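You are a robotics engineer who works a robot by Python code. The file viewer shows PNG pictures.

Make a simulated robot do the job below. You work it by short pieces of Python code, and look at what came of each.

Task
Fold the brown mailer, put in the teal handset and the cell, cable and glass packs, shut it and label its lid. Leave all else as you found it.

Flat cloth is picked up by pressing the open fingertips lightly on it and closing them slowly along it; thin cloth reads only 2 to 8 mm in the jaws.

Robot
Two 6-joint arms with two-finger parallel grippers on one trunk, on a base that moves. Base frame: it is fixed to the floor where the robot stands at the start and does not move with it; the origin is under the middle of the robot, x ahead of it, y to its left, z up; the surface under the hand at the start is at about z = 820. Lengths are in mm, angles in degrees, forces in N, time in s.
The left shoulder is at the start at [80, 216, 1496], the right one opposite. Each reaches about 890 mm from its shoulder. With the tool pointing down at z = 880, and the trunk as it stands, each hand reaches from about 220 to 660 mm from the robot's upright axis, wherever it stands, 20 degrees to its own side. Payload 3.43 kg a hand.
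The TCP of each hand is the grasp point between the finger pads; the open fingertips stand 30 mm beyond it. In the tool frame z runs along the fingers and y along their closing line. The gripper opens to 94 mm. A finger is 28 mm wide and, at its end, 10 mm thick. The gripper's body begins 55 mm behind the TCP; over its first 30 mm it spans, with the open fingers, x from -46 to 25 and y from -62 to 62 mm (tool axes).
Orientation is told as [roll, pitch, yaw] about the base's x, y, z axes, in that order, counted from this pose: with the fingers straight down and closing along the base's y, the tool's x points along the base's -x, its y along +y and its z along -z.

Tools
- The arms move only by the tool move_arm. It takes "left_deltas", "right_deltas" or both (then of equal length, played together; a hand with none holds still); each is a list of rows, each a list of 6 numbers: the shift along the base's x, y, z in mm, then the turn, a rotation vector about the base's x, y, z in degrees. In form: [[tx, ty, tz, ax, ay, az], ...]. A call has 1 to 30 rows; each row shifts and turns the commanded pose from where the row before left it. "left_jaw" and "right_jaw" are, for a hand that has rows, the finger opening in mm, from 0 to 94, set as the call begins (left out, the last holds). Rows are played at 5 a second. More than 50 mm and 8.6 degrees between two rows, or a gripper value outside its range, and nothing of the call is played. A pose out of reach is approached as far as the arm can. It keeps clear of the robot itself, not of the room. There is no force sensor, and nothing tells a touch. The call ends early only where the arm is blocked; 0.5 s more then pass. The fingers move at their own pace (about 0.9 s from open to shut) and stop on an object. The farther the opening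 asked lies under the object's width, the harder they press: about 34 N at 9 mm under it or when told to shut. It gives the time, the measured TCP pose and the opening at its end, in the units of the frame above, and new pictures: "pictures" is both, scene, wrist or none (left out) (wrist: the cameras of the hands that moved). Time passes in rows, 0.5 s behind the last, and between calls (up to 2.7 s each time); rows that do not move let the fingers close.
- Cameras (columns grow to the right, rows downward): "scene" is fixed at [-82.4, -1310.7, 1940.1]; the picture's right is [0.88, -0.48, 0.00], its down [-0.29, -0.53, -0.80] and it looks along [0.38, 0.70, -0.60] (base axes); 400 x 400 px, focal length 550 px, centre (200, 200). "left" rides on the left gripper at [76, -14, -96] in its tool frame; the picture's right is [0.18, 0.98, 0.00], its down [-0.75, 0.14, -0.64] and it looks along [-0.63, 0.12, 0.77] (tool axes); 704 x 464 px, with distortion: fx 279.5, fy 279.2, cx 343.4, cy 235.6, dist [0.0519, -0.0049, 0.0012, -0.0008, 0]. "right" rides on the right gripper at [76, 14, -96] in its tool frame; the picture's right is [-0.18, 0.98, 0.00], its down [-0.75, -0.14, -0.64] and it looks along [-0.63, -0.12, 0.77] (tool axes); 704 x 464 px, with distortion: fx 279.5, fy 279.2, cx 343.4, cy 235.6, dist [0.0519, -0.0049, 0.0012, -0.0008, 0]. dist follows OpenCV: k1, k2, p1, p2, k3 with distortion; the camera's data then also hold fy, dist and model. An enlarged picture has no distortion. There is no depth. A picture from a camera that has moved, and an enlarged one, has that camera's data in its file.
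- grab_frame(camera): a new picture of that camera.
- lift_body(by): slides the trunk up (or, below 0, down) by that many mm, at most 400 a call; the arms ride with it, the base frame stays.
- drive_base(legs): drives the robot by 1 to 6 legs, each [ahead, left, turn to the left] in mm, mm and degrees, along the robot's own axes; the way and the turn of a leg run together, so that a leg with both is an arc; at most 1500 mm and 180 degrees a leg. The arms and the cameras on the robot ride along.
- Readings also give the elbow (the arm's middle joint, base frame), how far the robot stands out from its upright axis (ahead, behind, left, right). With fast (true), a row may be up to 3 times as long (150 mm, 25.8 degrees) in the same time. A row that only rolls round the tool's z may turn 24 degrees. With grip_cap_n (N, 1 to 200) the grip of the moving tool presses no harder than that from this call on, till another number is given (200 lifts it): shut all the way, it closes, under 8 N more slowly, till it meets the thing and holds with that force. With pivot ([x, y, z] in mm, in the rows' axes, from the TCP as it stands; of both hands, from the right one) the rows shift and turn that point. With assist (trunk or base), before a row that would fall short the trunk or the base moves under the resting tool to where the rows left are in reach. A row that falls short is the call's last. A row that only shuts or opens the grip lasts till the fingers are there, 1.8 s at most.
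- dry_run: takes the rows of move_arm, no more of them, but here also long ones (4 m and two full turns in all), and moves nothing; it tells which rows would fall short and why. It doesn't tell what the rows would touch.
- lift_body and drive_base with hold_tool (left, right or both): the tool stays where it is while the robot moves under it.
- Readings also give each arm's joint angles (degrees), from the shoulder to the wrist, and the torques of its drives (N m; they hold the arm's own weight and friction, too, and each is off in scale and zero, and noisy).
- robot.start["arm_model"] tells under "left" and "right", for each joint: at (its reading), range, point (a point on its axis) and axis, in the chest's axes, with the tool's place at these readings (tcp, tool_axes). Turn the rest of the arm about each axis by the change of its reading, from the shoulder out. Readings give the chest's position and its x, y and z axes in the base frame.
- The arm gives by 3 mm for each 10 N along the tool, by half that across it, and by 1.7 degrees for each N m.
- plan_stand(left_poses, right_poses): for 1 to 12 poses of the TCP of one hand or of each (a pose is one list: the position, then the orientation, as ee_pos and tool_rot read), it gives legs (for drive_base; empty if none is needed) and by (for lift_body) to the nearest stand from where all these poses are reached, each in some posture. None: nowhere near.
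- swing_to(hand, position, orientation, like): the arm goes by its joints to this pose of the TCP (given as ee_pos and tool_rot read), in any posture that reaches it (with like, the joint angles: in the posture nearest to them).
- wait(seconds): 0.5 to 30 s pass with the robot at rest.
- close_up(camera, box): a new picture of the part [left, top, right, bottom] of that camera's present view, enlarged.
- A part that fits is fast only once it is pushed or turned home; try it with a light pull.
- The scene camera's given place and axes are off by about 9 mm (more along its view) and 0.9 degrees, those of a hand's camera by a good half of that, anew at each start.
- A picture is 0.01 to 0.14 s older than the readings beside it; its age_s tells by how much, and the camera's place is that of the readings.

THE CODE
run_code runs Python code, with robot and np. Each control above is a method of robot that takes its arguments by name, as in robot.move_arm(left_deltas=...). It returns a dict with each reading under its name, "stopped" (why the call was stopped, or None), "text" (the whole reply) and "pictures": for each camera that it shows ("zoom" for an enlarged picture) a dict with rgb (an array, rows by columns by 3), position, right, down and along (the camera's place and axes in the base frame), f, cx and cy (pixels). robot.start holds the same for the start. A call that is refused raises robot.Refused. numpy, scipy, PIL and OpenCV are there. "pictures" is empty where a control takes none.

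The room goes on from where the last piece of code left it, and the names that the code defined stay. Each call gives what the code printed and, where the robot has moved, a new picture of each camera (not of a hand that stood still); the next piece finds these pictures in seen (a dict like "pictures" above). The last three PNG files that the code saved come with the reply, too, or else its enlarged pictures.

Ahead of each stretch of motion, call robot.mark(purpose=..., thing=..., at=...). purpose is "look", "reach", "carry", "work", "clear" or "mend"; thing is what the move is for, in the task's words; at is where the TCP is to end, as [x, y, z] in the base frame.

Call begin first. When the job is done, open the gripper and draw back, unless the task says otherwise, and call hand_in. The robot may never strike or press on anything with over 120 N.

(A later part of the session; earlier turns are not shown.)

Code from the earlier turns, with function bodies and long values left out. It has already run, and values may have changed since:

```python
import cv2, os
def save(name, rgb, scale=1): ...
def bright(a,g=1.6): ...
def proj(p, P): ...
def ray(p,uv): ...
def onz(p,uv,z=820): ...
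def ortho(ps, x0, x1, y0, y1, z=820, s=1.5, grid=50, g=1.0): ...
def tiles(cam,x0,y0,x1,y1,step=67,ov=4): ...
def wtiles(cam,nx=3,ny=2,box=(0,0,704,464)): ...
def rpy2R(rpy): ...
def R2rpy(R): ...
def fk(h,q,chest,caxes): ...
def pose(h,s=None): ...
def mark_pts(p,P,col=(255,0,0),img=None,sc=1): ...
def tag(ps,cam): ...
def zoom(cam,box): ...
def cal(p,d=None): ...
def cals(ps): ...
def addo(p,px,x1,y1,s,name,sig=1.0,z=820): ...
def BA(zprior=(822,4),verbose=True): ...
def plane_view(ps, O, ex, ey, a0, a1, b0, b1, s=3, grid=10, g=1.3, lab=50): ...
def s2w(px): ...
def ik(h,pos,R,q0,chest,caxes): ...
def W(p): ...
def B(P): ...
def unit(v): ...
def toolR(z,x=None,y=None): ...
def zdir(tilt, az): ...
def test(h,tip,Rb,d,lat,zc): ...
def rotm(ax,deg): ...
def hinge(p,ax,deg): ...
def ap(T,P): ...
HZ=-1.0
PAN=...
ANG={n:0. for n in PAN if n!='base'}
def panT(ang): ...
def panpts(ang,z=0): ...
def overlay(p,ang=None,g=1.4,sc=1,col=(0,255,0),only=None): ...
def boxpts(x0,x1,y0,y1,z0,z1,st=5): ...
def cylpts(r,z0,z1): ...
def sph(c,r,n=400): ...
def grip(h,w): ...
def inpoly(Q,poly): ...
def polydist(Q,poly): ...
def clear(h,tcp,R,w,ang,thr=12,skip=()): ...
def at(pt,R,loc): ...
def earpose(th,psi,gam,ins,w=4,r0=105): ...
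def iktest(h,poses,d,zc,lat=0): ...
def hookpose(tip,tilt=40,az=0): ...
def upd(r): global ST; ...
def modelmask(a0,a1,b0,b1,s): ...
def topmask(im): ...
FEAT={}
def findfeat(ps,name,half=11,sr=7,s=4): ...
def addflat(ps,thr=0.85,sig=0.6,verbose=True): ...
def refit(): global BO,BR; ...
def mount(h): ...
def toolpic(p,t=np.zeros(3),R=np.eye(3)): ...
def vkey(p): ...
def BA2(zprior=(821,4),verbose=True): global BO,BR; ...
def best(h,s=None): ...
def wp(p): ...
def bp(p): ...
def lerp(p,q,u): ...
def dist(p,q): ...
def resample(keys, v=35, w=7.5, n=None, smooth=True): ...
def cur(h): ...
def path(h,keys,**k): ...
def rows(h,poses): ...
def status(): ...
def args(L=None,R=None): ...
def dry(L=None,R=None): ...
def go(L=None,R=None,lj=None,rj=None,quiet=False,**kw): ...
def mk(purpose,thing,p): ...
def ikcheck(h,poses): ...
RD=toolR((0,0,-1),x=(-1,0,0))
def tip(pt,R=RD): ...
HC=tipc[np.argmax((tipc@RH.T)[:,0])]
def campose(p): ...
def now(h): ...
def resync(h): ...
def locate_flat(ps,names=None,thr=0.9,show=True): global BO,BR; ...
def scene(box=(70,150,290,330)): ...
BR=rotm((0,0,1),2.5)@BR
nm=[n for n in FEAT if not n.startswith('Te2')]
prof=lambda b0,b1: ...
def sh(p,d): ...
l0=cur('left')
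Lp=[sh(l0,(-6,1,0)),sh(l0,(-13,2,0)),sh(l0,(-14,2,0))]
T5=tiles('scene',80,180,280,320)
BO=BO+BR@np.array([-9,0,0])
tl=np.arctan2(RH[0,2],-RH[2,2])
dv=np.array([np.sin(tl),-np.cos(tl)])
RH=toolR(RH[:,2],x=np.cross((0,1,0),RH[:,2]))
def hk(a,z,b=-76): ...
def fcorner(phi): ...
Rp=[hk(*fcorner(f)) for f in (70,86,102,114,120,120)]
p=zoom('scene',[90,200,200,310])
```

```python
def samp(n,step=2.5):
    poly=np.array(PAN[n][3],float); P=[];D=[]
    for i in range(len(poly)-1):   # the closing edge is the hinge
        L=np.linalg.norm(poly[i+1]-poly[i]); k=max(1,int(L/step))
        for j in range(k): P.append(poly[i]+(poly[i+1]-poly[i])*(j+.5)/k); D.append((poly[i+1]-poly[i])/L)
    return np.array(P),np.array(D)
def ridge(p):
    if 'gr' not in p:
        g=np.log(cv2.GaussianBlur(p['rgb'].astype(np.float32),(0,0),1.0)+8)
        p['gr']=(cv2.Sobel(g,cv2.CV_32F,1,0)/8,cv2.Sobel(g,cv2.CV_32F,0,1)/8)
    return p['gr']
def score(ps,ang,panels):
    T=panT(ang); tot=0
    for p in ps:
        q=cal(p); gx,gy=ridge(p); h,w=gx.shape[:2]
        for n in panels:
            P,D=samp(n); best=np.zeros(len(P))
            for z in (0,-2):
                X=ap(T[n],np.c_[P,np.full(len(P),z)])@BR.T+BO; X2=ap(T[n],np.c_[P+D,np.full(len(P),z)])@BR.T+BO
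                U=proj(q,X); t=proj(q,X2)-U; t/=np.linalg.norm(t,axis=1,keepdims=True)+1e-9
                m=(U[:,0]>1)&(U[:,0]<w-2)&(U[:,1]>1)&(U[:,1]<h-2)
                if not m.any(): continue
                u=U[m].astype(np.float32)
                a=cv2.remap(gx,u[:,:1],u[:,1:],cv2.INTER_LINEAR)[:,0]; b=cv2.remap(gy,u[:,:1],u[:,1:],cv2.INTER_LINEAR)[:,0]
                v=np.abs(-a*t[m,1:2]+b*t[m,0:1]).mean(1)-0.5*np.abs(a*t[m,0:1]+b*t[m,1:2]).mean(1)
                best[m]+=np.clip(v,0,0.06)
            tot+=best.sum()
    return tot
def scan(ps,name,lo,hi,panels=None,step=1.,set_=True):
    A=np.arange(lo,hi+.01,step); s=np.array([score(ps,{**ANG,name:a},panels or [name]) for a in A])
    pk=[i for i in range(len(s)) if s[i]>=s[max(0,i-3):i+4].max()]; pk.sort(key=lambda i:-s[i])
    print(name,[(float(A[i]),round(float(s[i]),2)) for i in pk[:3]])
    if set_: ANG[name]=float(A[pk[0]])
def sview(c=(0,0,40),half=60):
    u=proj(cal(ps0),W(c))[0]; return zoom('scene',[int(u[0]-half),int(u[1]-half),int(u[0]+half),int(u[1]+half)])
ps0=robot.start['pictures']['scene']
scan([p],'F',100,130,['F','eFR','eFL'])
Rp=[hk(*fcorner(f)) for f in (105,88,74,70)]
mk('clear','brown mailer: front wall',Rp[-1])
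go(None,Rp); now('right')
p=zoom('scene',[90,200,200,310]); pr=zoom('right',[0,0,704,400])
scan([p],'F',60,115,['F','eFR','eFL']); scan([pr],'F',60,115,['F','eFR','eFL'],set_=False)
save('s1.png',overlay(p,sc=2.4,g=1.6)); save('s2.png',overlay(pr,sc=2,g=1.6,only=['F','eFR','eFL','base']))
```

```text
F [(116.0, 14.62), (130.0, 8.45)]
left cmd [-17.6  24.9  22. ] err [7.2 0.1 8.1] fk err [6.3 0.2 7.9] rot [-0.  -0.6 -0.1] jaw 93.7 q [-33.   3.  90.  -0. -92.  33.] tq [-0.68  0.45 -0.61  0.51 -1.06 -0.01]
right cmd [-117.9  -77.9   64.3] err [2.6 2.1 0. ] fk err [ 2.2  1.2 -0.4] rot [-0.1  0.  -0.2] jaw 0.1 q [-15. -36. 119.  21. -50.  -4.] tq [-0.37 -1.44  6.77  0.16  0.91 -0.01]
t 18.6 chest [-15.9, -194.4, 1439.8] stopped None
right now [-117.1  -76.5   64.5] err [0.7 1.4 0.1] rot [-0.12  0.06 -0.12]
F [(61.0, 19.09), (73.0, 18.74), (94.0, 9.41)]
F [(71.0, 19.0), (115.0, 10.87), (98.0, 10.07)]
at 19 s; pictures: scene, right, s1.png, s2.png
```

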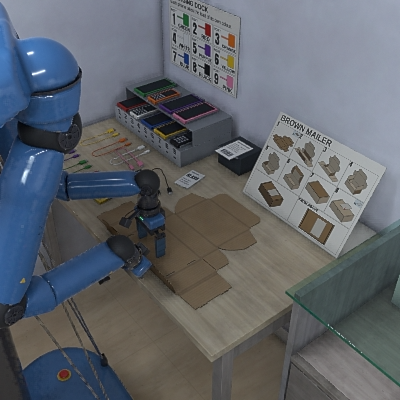

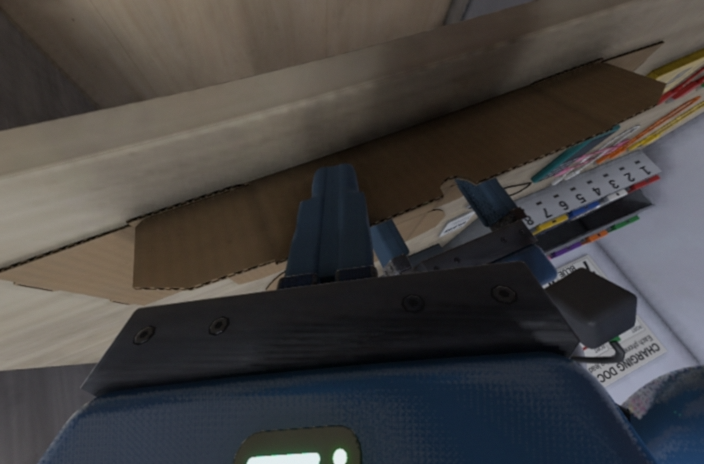

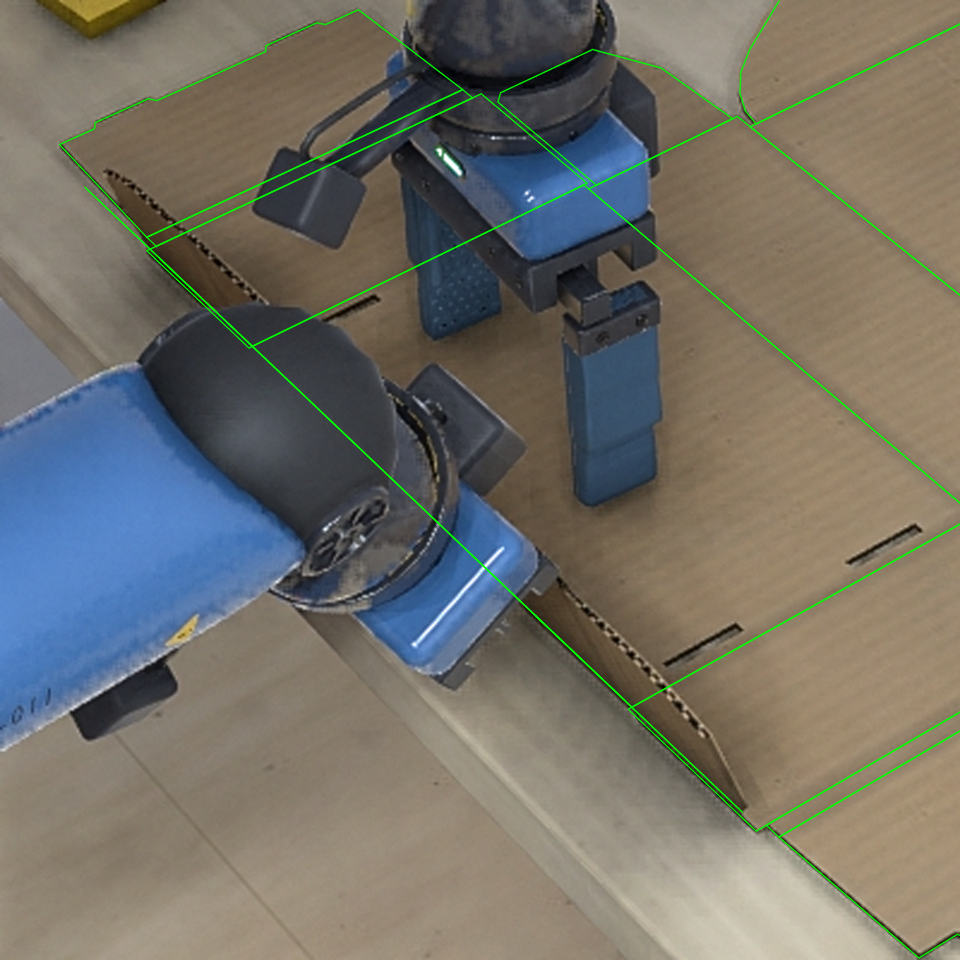

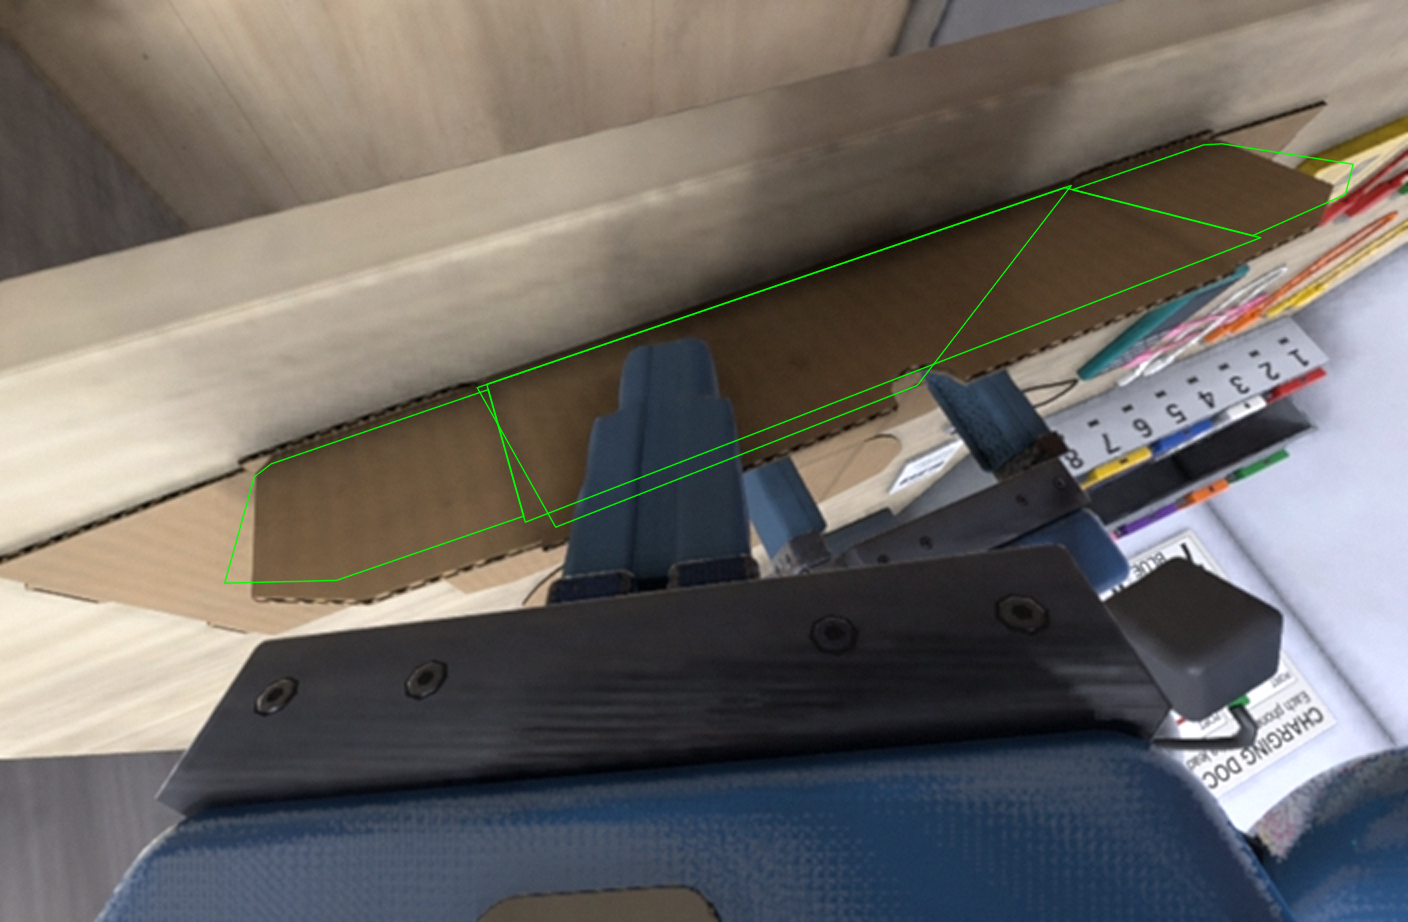

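```python
Rp=[hk(*fcorner(f)) for f in (56,44)]
mk('clear','brown mailer: front wall',Rp[-1])
go(None,Rp); now('right')
p=zoom('scene',[90,200,200,310]); pr=zoom('right',[0,0,704,400])
scan([p],'F',30,80,['F','eFR','eFL']); scan([pr],'F',30,80,['F','eFR','eFL'])
save('s1.png',overlay(p,sc=2.4,g=1.6)); save('s2.png',overlay(pr,sc=2,g=1.6,only=['F','eFR','eFL','base']))
```

```text
left cmd [-17.6  24.9  22. ] err [7.2 0.1 8.1] fk err [6.3 0.3 7.9] rot [-0.  -0.6 -0.1] jaw 93.7 q [-33.   3.  90.  -0. -92.  33.] tq [-0.66  0.64 -0.4   0.47 -1.07 -0.03]
right cmd [-138.4  -77.9   46.8] err [1.7 2.3 1.2] fk err [1.8 0.8 0.9] rot [-0.1  0.  -0.2] jaw 0.1 q [-17. -38. 117.  21. -45.  -4.] tq [-0.33 -2.75  6.71  0.13  0.66 -0.03]
t 19.6 chest [-15.8, -194.3, 1439.8] stopped None
right now [-137.   -76.4   47.7] err [1.5 1.5 0.9] rot [-0.1  -0.05 -0.04]
F [(55.0, 20.87), (43.0, 8.95), (33.0, 7.01)]
F [(30.0, 16.38), (55.0, 16.23), (68.0, 11.75)]
at 20 s; pictures: scene, right, s1.png, s2.png
```

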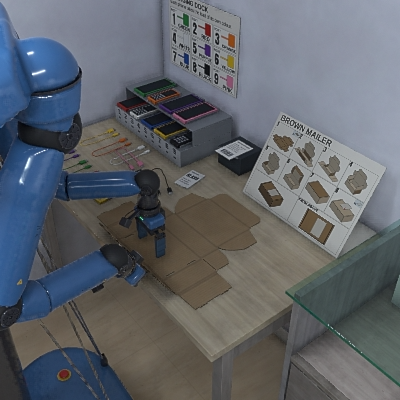

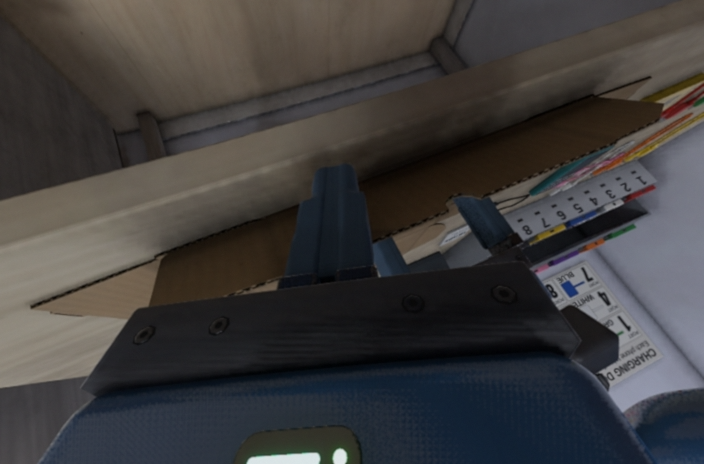

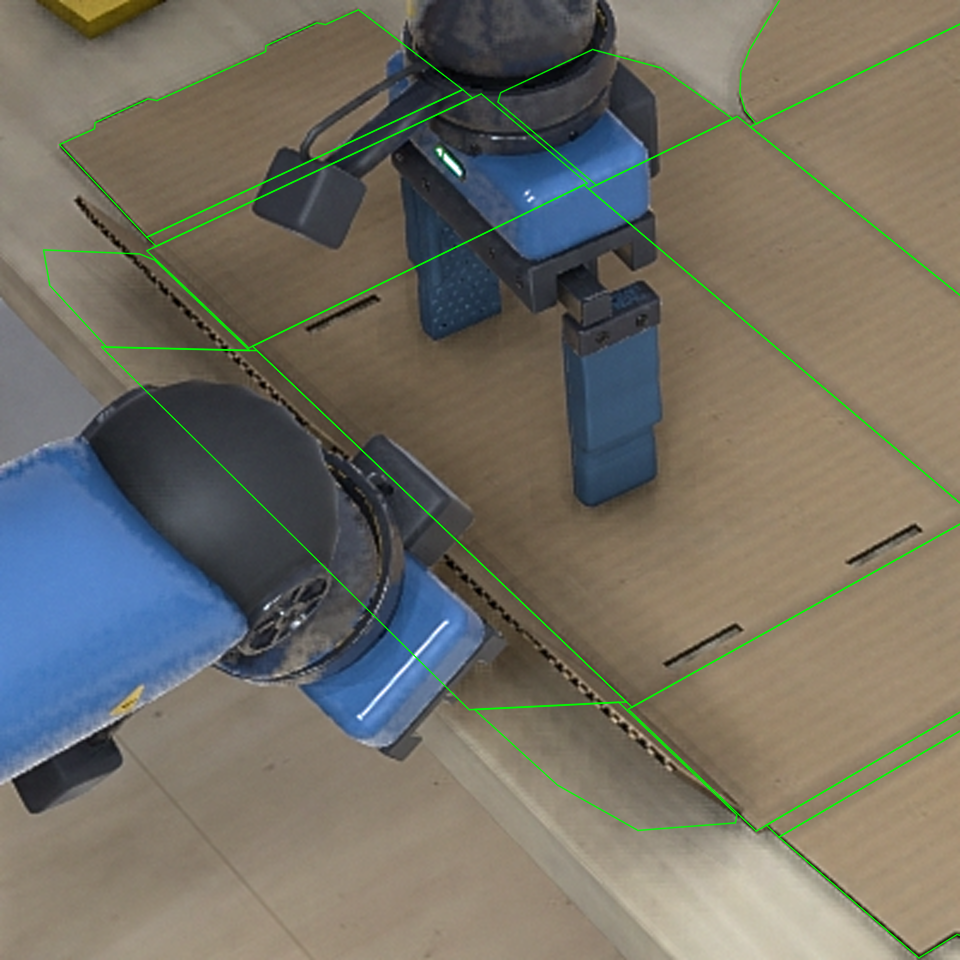

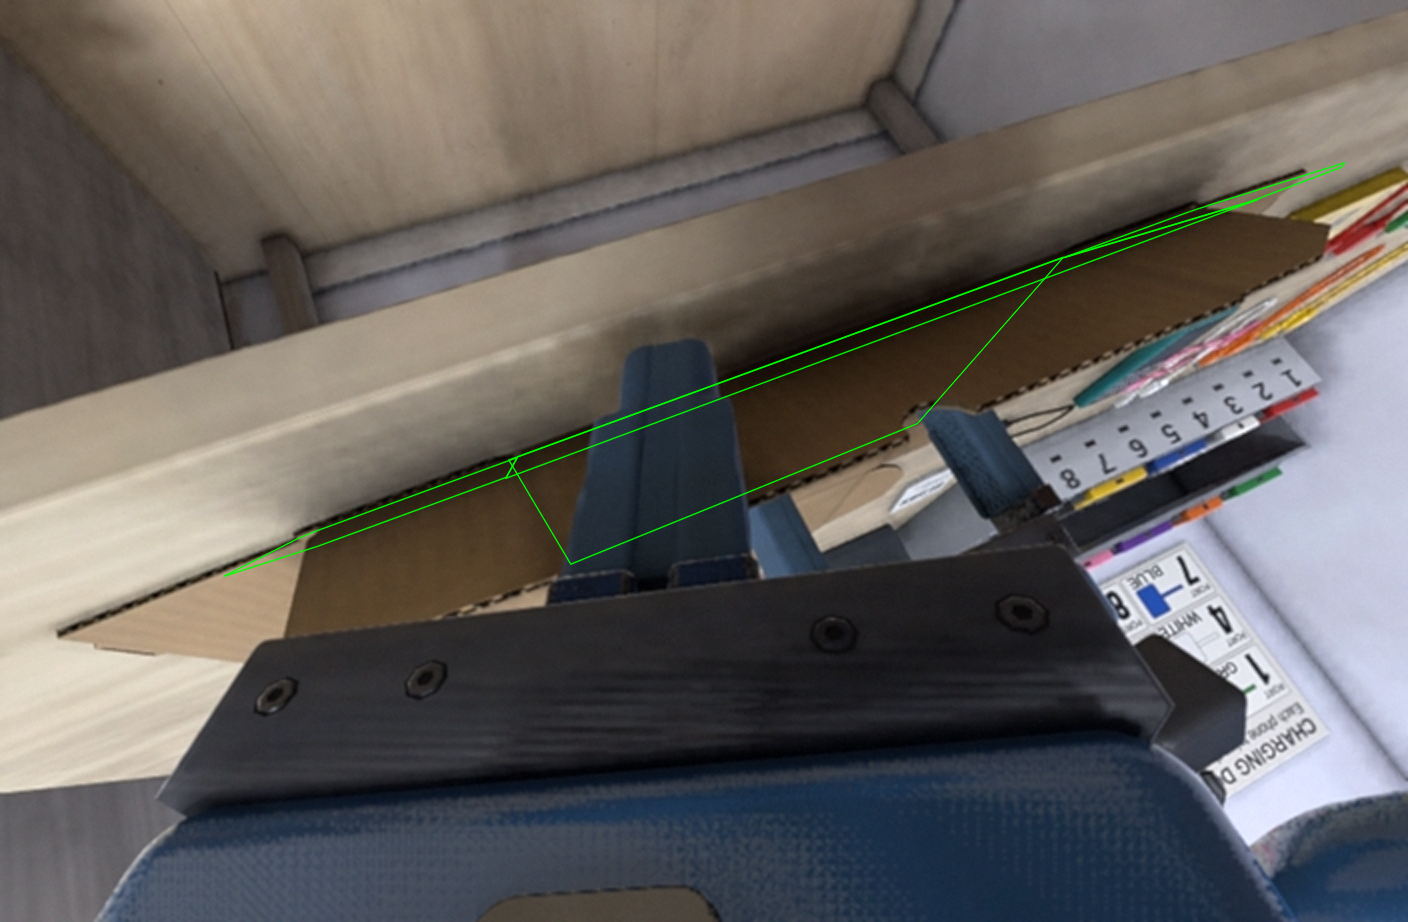

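```python
ANG['F']=55.
def tipbox(w=0,which='both'):
    ys={'both':(-w/2-9,w/2+9),'-':(-w/2-9,-w/2),'+':(w/2,w/2+9)}[which]
    return np.array([[x,y,30] for x in(-13.5,13.5) for y in ys])
def push(panel,ang,ab,R,pts=None,gap=0.,side=-1):
    pts=tipbox() if pts is None else pts
    T=panT({**ANG,**ang})[panel]; n=side*T[:3,2]; c=ap(T,(ab[0],ab[1],HZ+side))
    Q=pts@R.T; m=Q.mean(0); h=((m-Q)@n).max()
    return c+n*(h+gap)-m,R
def lean(fw,lf):  # forward and leftward lean, camera toward me
    z=unit((np.tan(np.radians(fw)),np.tan(np.radians(lf)),-1)); return toolR(z,x=np.cross((0,1,0),z))
l0=cur('left')
Lp=[(np.array([-14,25,33.]),l0[1]),(np.array([8,26,40.]),RD),tip((33,27,6)),tip((33,27,-2)),tip((32,27,-7))]
keys=[(62,34,24,44),(78,30,22,46),(95,26,20,48),(112,22,18,48),(128,19,16,48),(143,16,15,48),(156,13,14,48),(166,11,13,48),(172,10,12,48),(173,10,12,48)]
Rp=[cur('right')]*4+[hk(*fcorner(52))]+[push('F',{'F':f},(-71.5-r,-84),lean(fw,lf)) for f,fw,lf,r in keys]
for k,p in zip(keys,Rp[5:]): print(k[0],p[0].round(),clear('right',*p,0,{**ANG,'F':k[0]},thr=5))
ikcheck('right',Rp); dry(Lp,Rp)
```

```text
62 [-121.  -94.   54.] {'f-/F': -0.5, 'f-/eFR': 2.4, 'f+/F': -0.2}
78 [-110.  -94.   65.] {'f-/F': -0.6, 'f+/F': 0.4}
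95 [-94. -93.  74.] {'f-/F': -0.6, 'f+/F': 1.0}
112 [-76. -93.  75.] {'f-/F': -0.6, 'f+/F': 1.4}
128 [-60. -92.  71.] {'f-/F': -0.5, 'f+/F': 1.7}
143 [-46. -91.  62.] {'f-/F': -0.4, 'f+/F': 1.9}
156 [-37. -91.  52.] {'f-/F': -0.3, 'f+/F': 2.0}
166 [-31. -91.  43.] {'f-/F': -0.2, 'f+/F': 2.0}
172 [-30. -90.  38.] {'f-/base': 4.5, 'f-/F': -0.2, 'f+/F': 1.8}
173 [-29. -90.  37.] {'f-/base': 3.9, 'f-/F': -0.2, 'f+/F': 1.8}
right 15 rows; least margin (np.float64(26.5), 7, array([-11., -31., 121.,  17., -63.,  -2.])) max joint step 8.3 end [-14. -12. 105.  10. -81.   8.]
every row is in reach
at 20 s; pictures: scene
```

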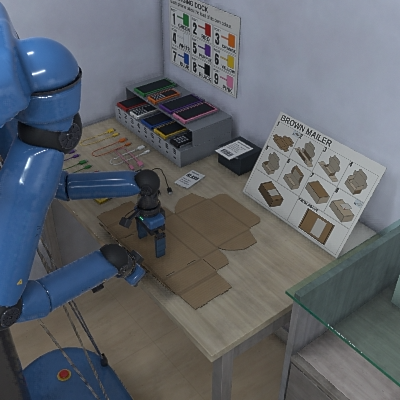

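```python
from scipy.spatial import cKDTree
def hh(pl,wl,pr,wr):
    A=np.vstack(list(grip('left',wl).values()))@pl[1].T+pl[0]; Bq=np.vstack(list(grip('right',wr).values()))@pr[1].T+pr[0]
    return round(float(cKDTree(A).query(Bq)[0].min()),1)
print([hh(Lp[-1],94,p,0) for p in Rp[5:]])
mk('work','brown mailer: break the front crease',Rp[-1])
go(Lp,Rp); now('right')
p=zoom('scene',[90,200,200,310]); pr=zoom('right',[0,0,704,400])
scan([p],'F',140,180,['F','eFR','eFL']); scan([pr],'F',140,180,['F','eFR','eFL'],set_=False)
save('s1.png',overlay(p,sc=2.4,g=1.6))
```

```text
[90.8, 77.9, 64.2, 52.1, 44.3, 42.0, 42.1, 37.8, 34.4, 34.3]
left cmd [32. 27. 23.] err [3.3 0.1 8.2] fk err [4.1 0.7 7.2] rot [ 0.  -0.5  0.1] jaw 93.7 q [-29.   9.  82.  -0. -91.  33.] tq [-0.24  5.03  1.14  0.23  0.17  0.03]
right cmd [-29.4 -90.1  37.3] err [-1.4  1.1  6.9] fk err [0.5 1.2 7.1] rot [-0.  -0.2  0.1] jaw 0.1 q [-14. -12. 106.  10. -82.   8.] tq [ 0.96  4.52  1.54 -1.22  1.66 -0.05]
t 22.9 chest [-18.1, -194.2, 1439.4] stopped None
right now [-29.9 -87.6  45.4] err [-0.5  2.6  8.1] rot [-0.05 -0.28  0.16]
F [(168.0, 7.29), (149.0, 4.84), (140.0, 4.06)]
F [(160.0, 6.38), (154.0, 5.99), (180.0, 3.92)]
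at 23 s; pictures: scene, right, left, s1.png
```

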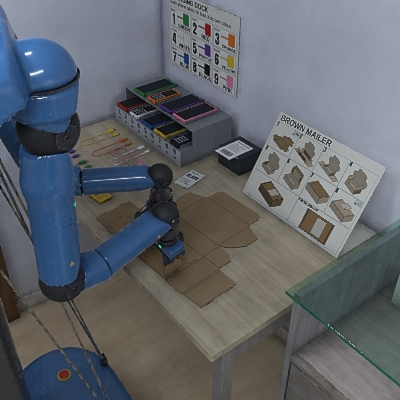

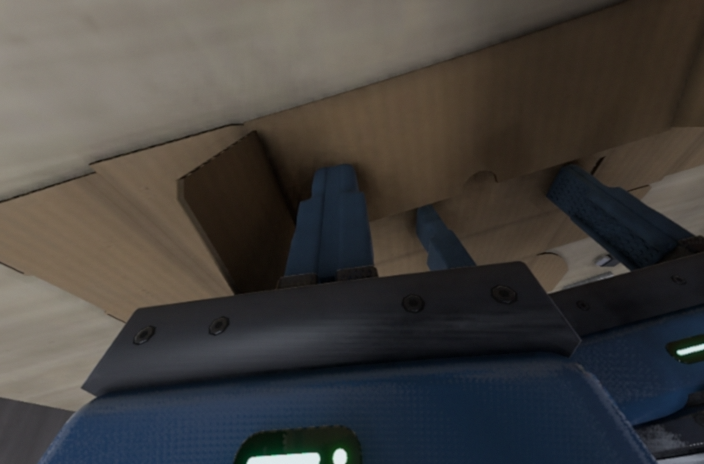

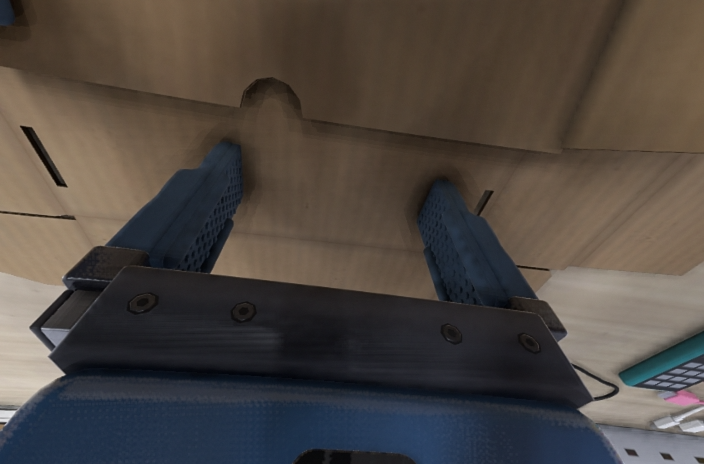

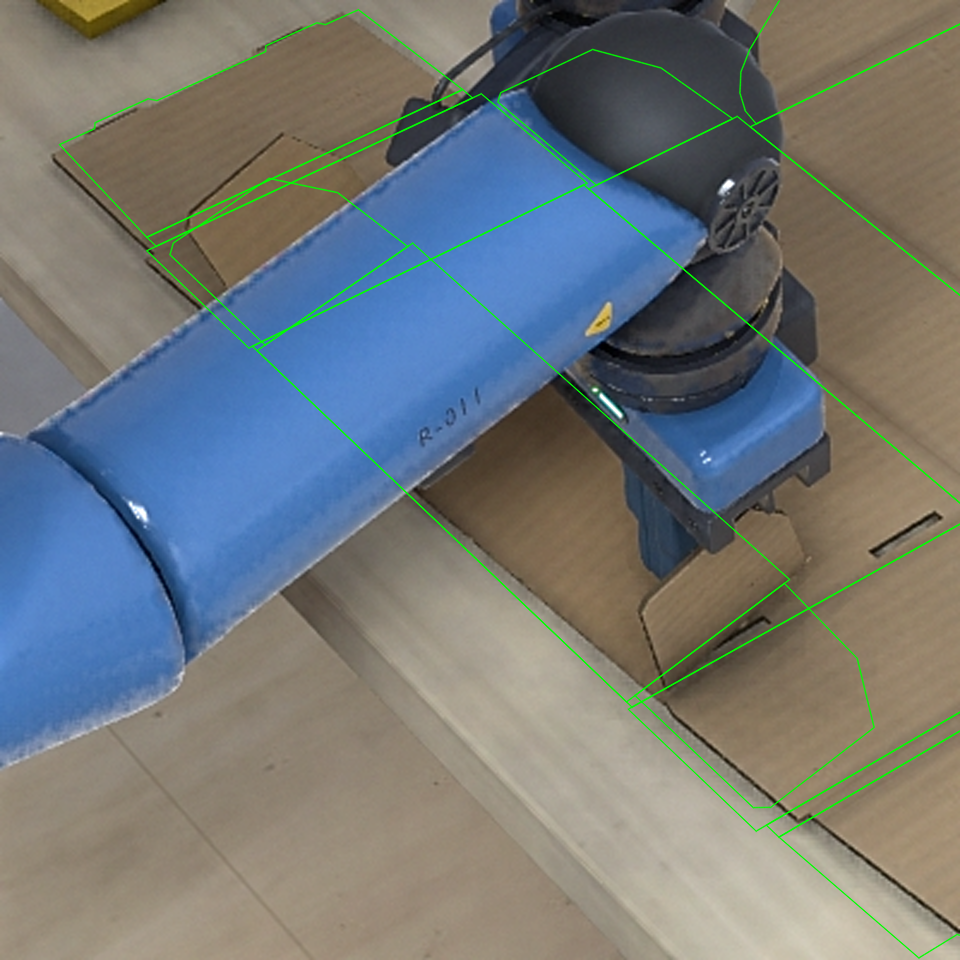

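```python
T6=tiles('scene',80,180,280,320)
BO=BO+BR@np.array([4,-1,0]); BR=rotm((0,0,1),2)@BR
nb=['Ti1L','Tf1L','TlL','TtL','Ti1R','Te1R','Tf1R','TlR','To1R','TtR','Ts1R','Ti2L']
locate_flat(T6,nb); locate_flat(T6,nb)
pl=zoom('left',[0,0,704,400]); pr=zoom('right',[0,0,704,400]); p=zoom('scene',[110,210,240,320])
scan([pl],'F',140,180); scan([pr],'F',140,180,set_=False)
scan([p,pr],'eFR',-100,10); scan([p,pl],'eFL',-60,10)
save('s1.png',overlay(p,sc=2.8,g=1.6)); save('s2.png',overlay(pr,sc=2,g=1.6)); save('s3.png',overlay(pl,sc=2,g=1.6))
```

```text
blank [ 394.67 -160.84   13.59] n 12 rms 0.4 shift [ 0.4 -0.7  0. ] 0.45
blank [ 394.69 -160.9    13.62] n 12 rms 0.4 shift [ 0.  -0.1  0. ] 0.03
F [(162.0, 8.53), (146.0, 0.77), (179.0, 0.75)]
F [(161.0, 7.73), (175.0, 3.87), (140.0, 2.1)]
eFR [(-77.0, 11.36), (-57.0, 5.41), (-100.0, 4.52)]
eFL [(-6.0, 2.57), (-10.0, 2.48), (1.0, 1.69)]
at 23 s; pictures: s1.png, s2.png, s3.png
```

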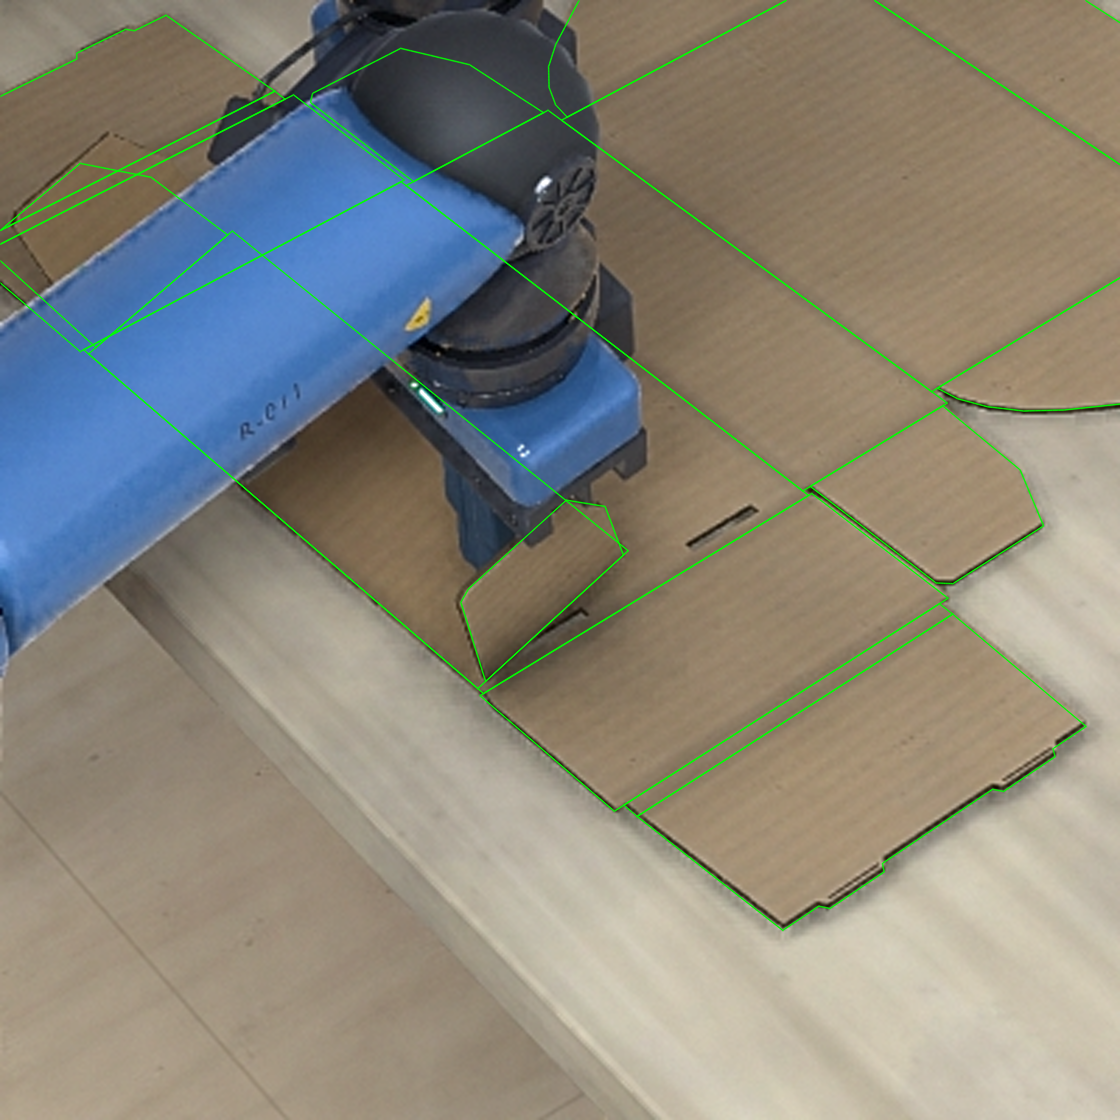

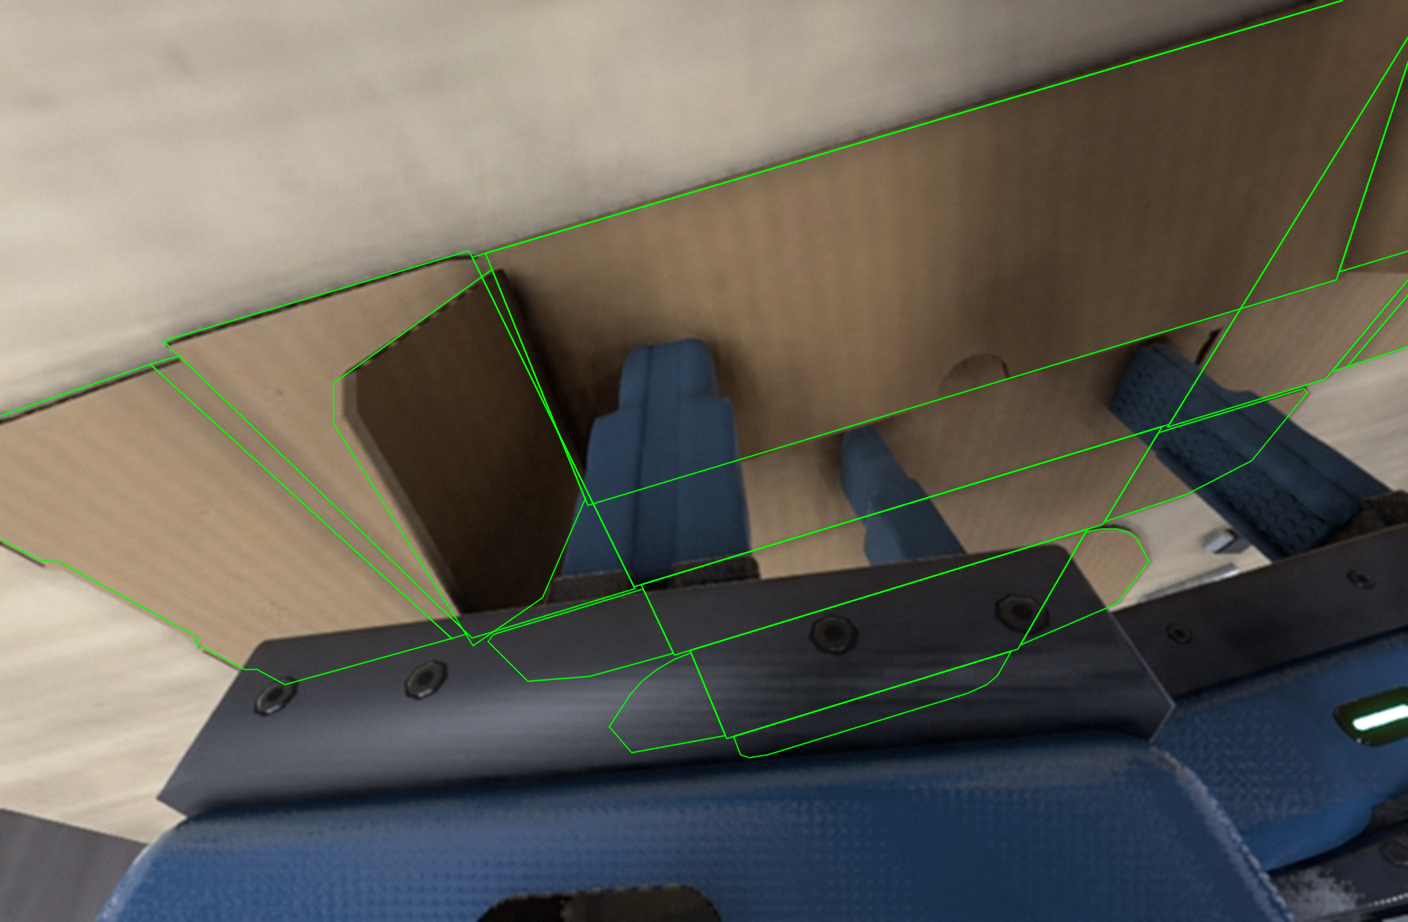

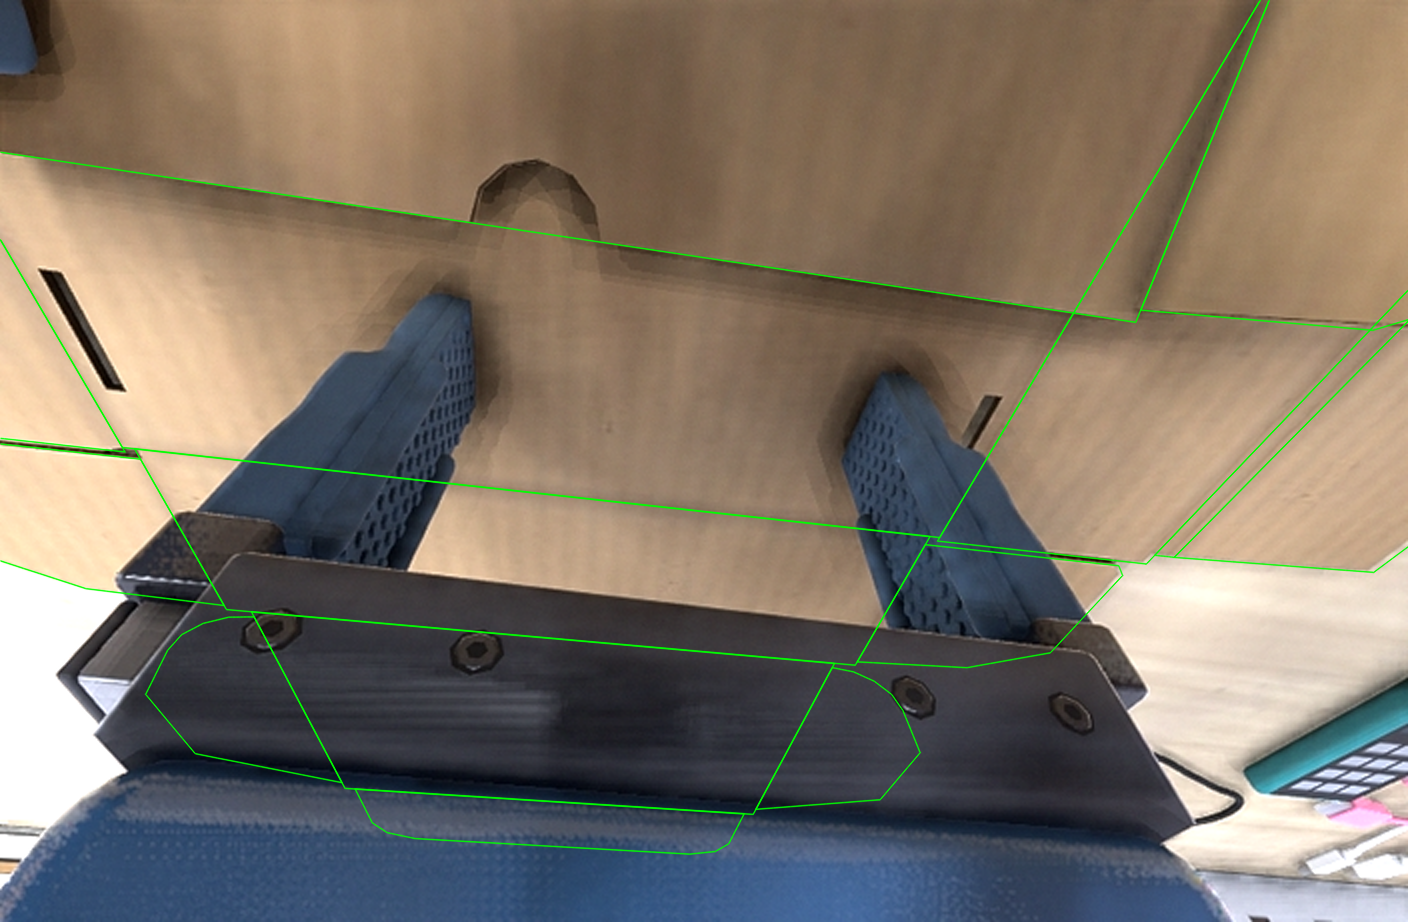

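```python
keys=[(156,13,14,48),(138,17,15,48),(118,21,17,48),(100,25,19,48),(84,28,21,48),(70,30,22,48),(64,30,22,48)]
Rp=[push('F',{'F':f},(-71.5-r,-80),lean(fw,lf)) for f,fw,lf,r in keys]
mk('clear','brown mailer: front wall',Rp[-1])
go(None,Rp); now('right')
pl=zoom('left',[0,0,704,400]); pr=zoom('right',[0,0,704,400]); p=zoom('scene',[90,200,210,320])
scan([p],'F',64,110); scan([pr],'F',64,110)
scan([p,pr],'eFR',-80,10); scan([p,pr],'eFL',-60,10)
save('s1.png',overlay(p,sc=2.8,g=1.6)); save('s2.png',overlay(pr,sc=2,g=1.6,only=['F','eFR','eFL','oR','iR']))
```

```text
left cmd [28.8 27.6 23. ] err [ 3.6 -0.1  8.1] fk err [4.2 0.7 7.2] rot [-0.1 -0.3  0.3] jaw 93.8 q [-29.   9.  82.  -0. -91.  34.] tq [-0.41  5.78  0.76  0.22  0.44 -0.11]
right cmd [-119.9  -89.9   60.2] err [ 0.5  1.7 -0.4] fk err [ 1.5  1.7 -0.8] rot [-0.2  0.2 -0.2] jaw 0.1 q [ -9. -34. 118.  22. -56. -11.] tq [ 0.12 -2.42  6.57  0.3   0.53 -0.09]
t 25.4 chest [-16.4, -194.3, 1440.1] stopped None
right now [-119.6  -87.7   60.1] err [ 0.3  2.2 -0.1] rot [-0.29  0.08 -0.07]
F [(84.0, 7.7), (75.0, 5.62), (94.0, 3.46)]
F [(82.0, 9.36), (91.0, 6.21), (104.0, 5.29)]
eFR [(-36.0, 11.51), (-3.0, 5.71), (-21.0, 5.32)]
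eFL [(-38.0, 9.35), (-17.0, 3.46)]
at 25 s; pictures: scene, right, s1.png, s2.png
```

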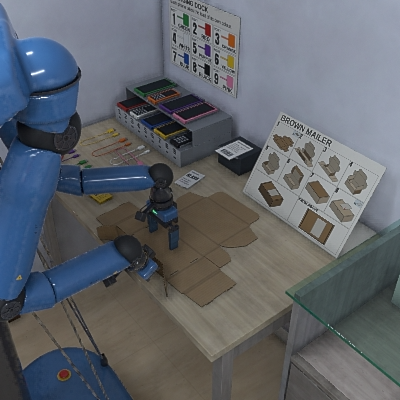

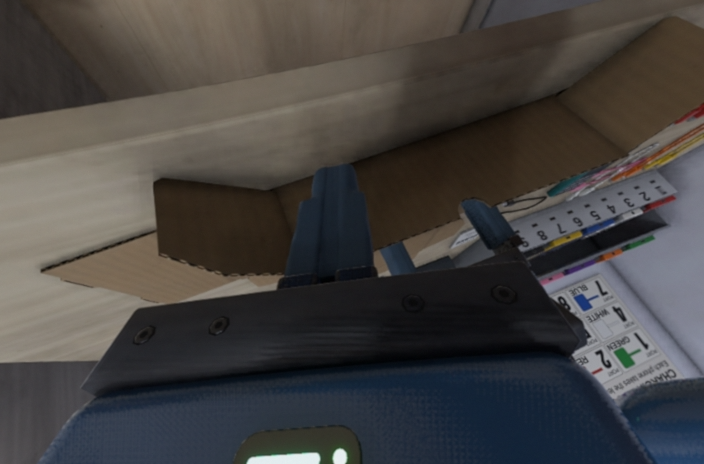

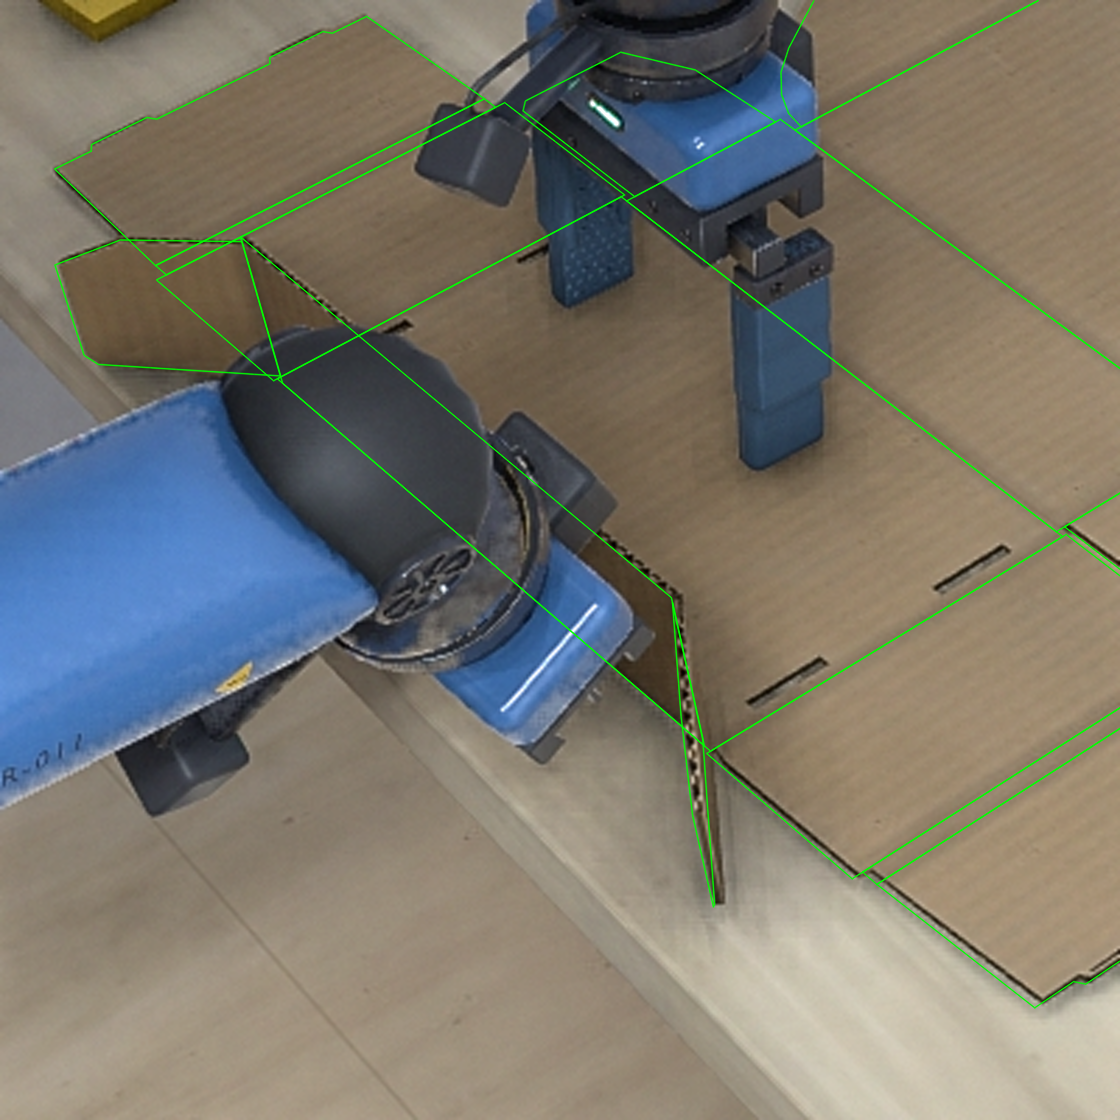

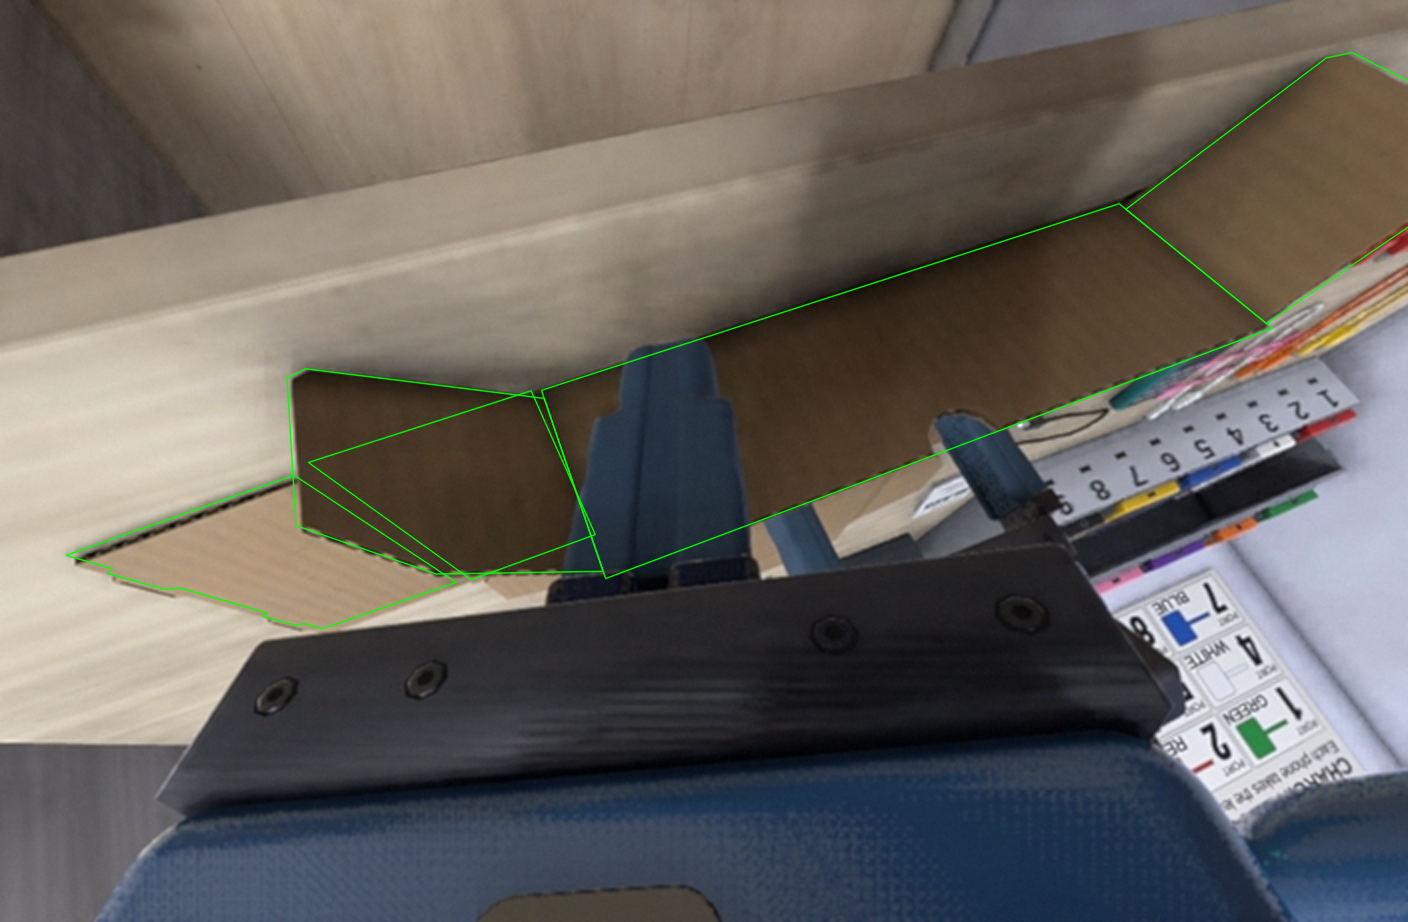

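```python
ANG.update(F=83.,eFR=-37.,eFL=-37.)
def sideR(s,tau,pitch=0):  # s=-1 right side, +1 left side; tool points inward by tau
    return rotm((0,1,0),-pitch)@rotm((1,0,0),-s*tau)@RD
def padpose(s,pt,tau,w,pitch=0):
    R=sideR(s,tau,pitch); return at(pt,R,(0,s*w/2,30)),R
def checkpath(h,poses,w,ang=None,thr=8,skip=()):
    worst={}
    for i,p in enumerate(poses):
        a=ang[i] if isinstance(ang,list) else (ang or {})
        ww=w[i] if isinstance(w,list) else w
        for k,v in clear(h,*p,ww,{**ANG,**a},thr=thr,skip=skip).items():
            if k not in worst or v<worst[k][0]: worst[k]=(v,i)
    print(h,'near:',worst)
r0=cur('right')
hov=padpose(-1,(102,-186,14),3,50)
Rp=path('right',[sh(r0,(-8,-5,35)),(np.array([-85,-135,122.]),lerp(r0,hov,.35)[1]),(np.array([40,-160,90.]),hov[1]),sh(hov,(-3,0,10))],v=42)+[hov]
checkpath('right',Rp,50,thr=14); ikcheck('right',Rp); print(min(hh(cur('left'),94,p,50) for p in Rp)); dry(None,Rp)
```

```text
right near: {'f-/F': (11.0, 0), 'f-/eFR': (1.3, 0)}
right 9 rows; least margin (np.float64(13.5), 5, array([  -5.,    4.,   99.,    4., -101.,   -1.])) max joint step 12.9 end [ -5.  16.  75.   3. -91.  -2.]
71.8
every row is in reach
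at 25 s; pictures: scene
```

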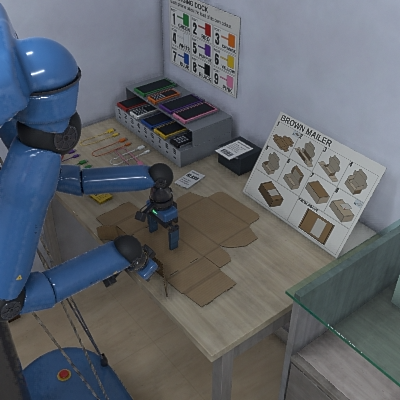

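```python
Rp=path('right',[sh(r0,(-4,3,45)),(np.array([-80,-125,128.]),lerp(r0,hov,.35)[1]),(np.array([40,-158,92.]),hov[1]),sh(hov,(-3,0,8))],v=42)+[hov]
checkpath('right',Rp,50,thr=14)
mk('reach','brown mailer: right back ear',hov)
go(None,Rp,rj=50); now('right')
R7=wtiles('right',box=(0,0,704,400)); T7=tiles('scene',80,180,280,320)
locate_flat(T7,nb)
print([(n,round(f[0],2),(f[1][:2]-FEAT[n]).round(1).tolist()) for n,f in [(n,findfeat(R7,n)) for n in FEAT if n[-1]=='R'] if f])
pr=zoom('right',[150,60,550,320]); save('s1.png',overlay(pr,sc=2,g=1.2))
```

```text
right near: {'f-/F': (7.9, 0), 'f-/eFR': (5.3, 0)}
left cmd [28.8 27.6 23. ] err [ 3.6 -0.1  8.1] fk err [4.2 0.7 7.2] rot [-0.1 -0.3  0.3] jaw 93.8 q [-29.   9.  82.  -0. -91.  34.] tq [-0.31  5.56  0.99  0.29  0.47 -0.12]
right cmd [ 102.  -162.6   45.3] err [-1.1 -1.1  0.8] fk err [-1.4 -2.4  0.4] rot [-0.4 -0.1  0.2] jaw 49.6 q [ -5.  16.  75.   3. -91.  -2.] tq [ 0.43 13.14  6.66 -0.01  0.12 -0.07]
t 27.8 chest [-16.4, -194.3, 1440.1] stopped None
right now [ 102.2 -163.2   45.8] err [ 0.2 -0.6  0.6] rot [-0.27 -0.12  0.27]
blank [ 395.3  -160.85   14.  ] n 7 rms 0.34 shift [ 0.6 -0.1  0. ] 0.37
[('Ti1R', 1.0, [1.5, 1.2]), ('To1R', 0.98, [1.2, 1.0])]
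at 28 s; pictures: scene, right, s1.png
```

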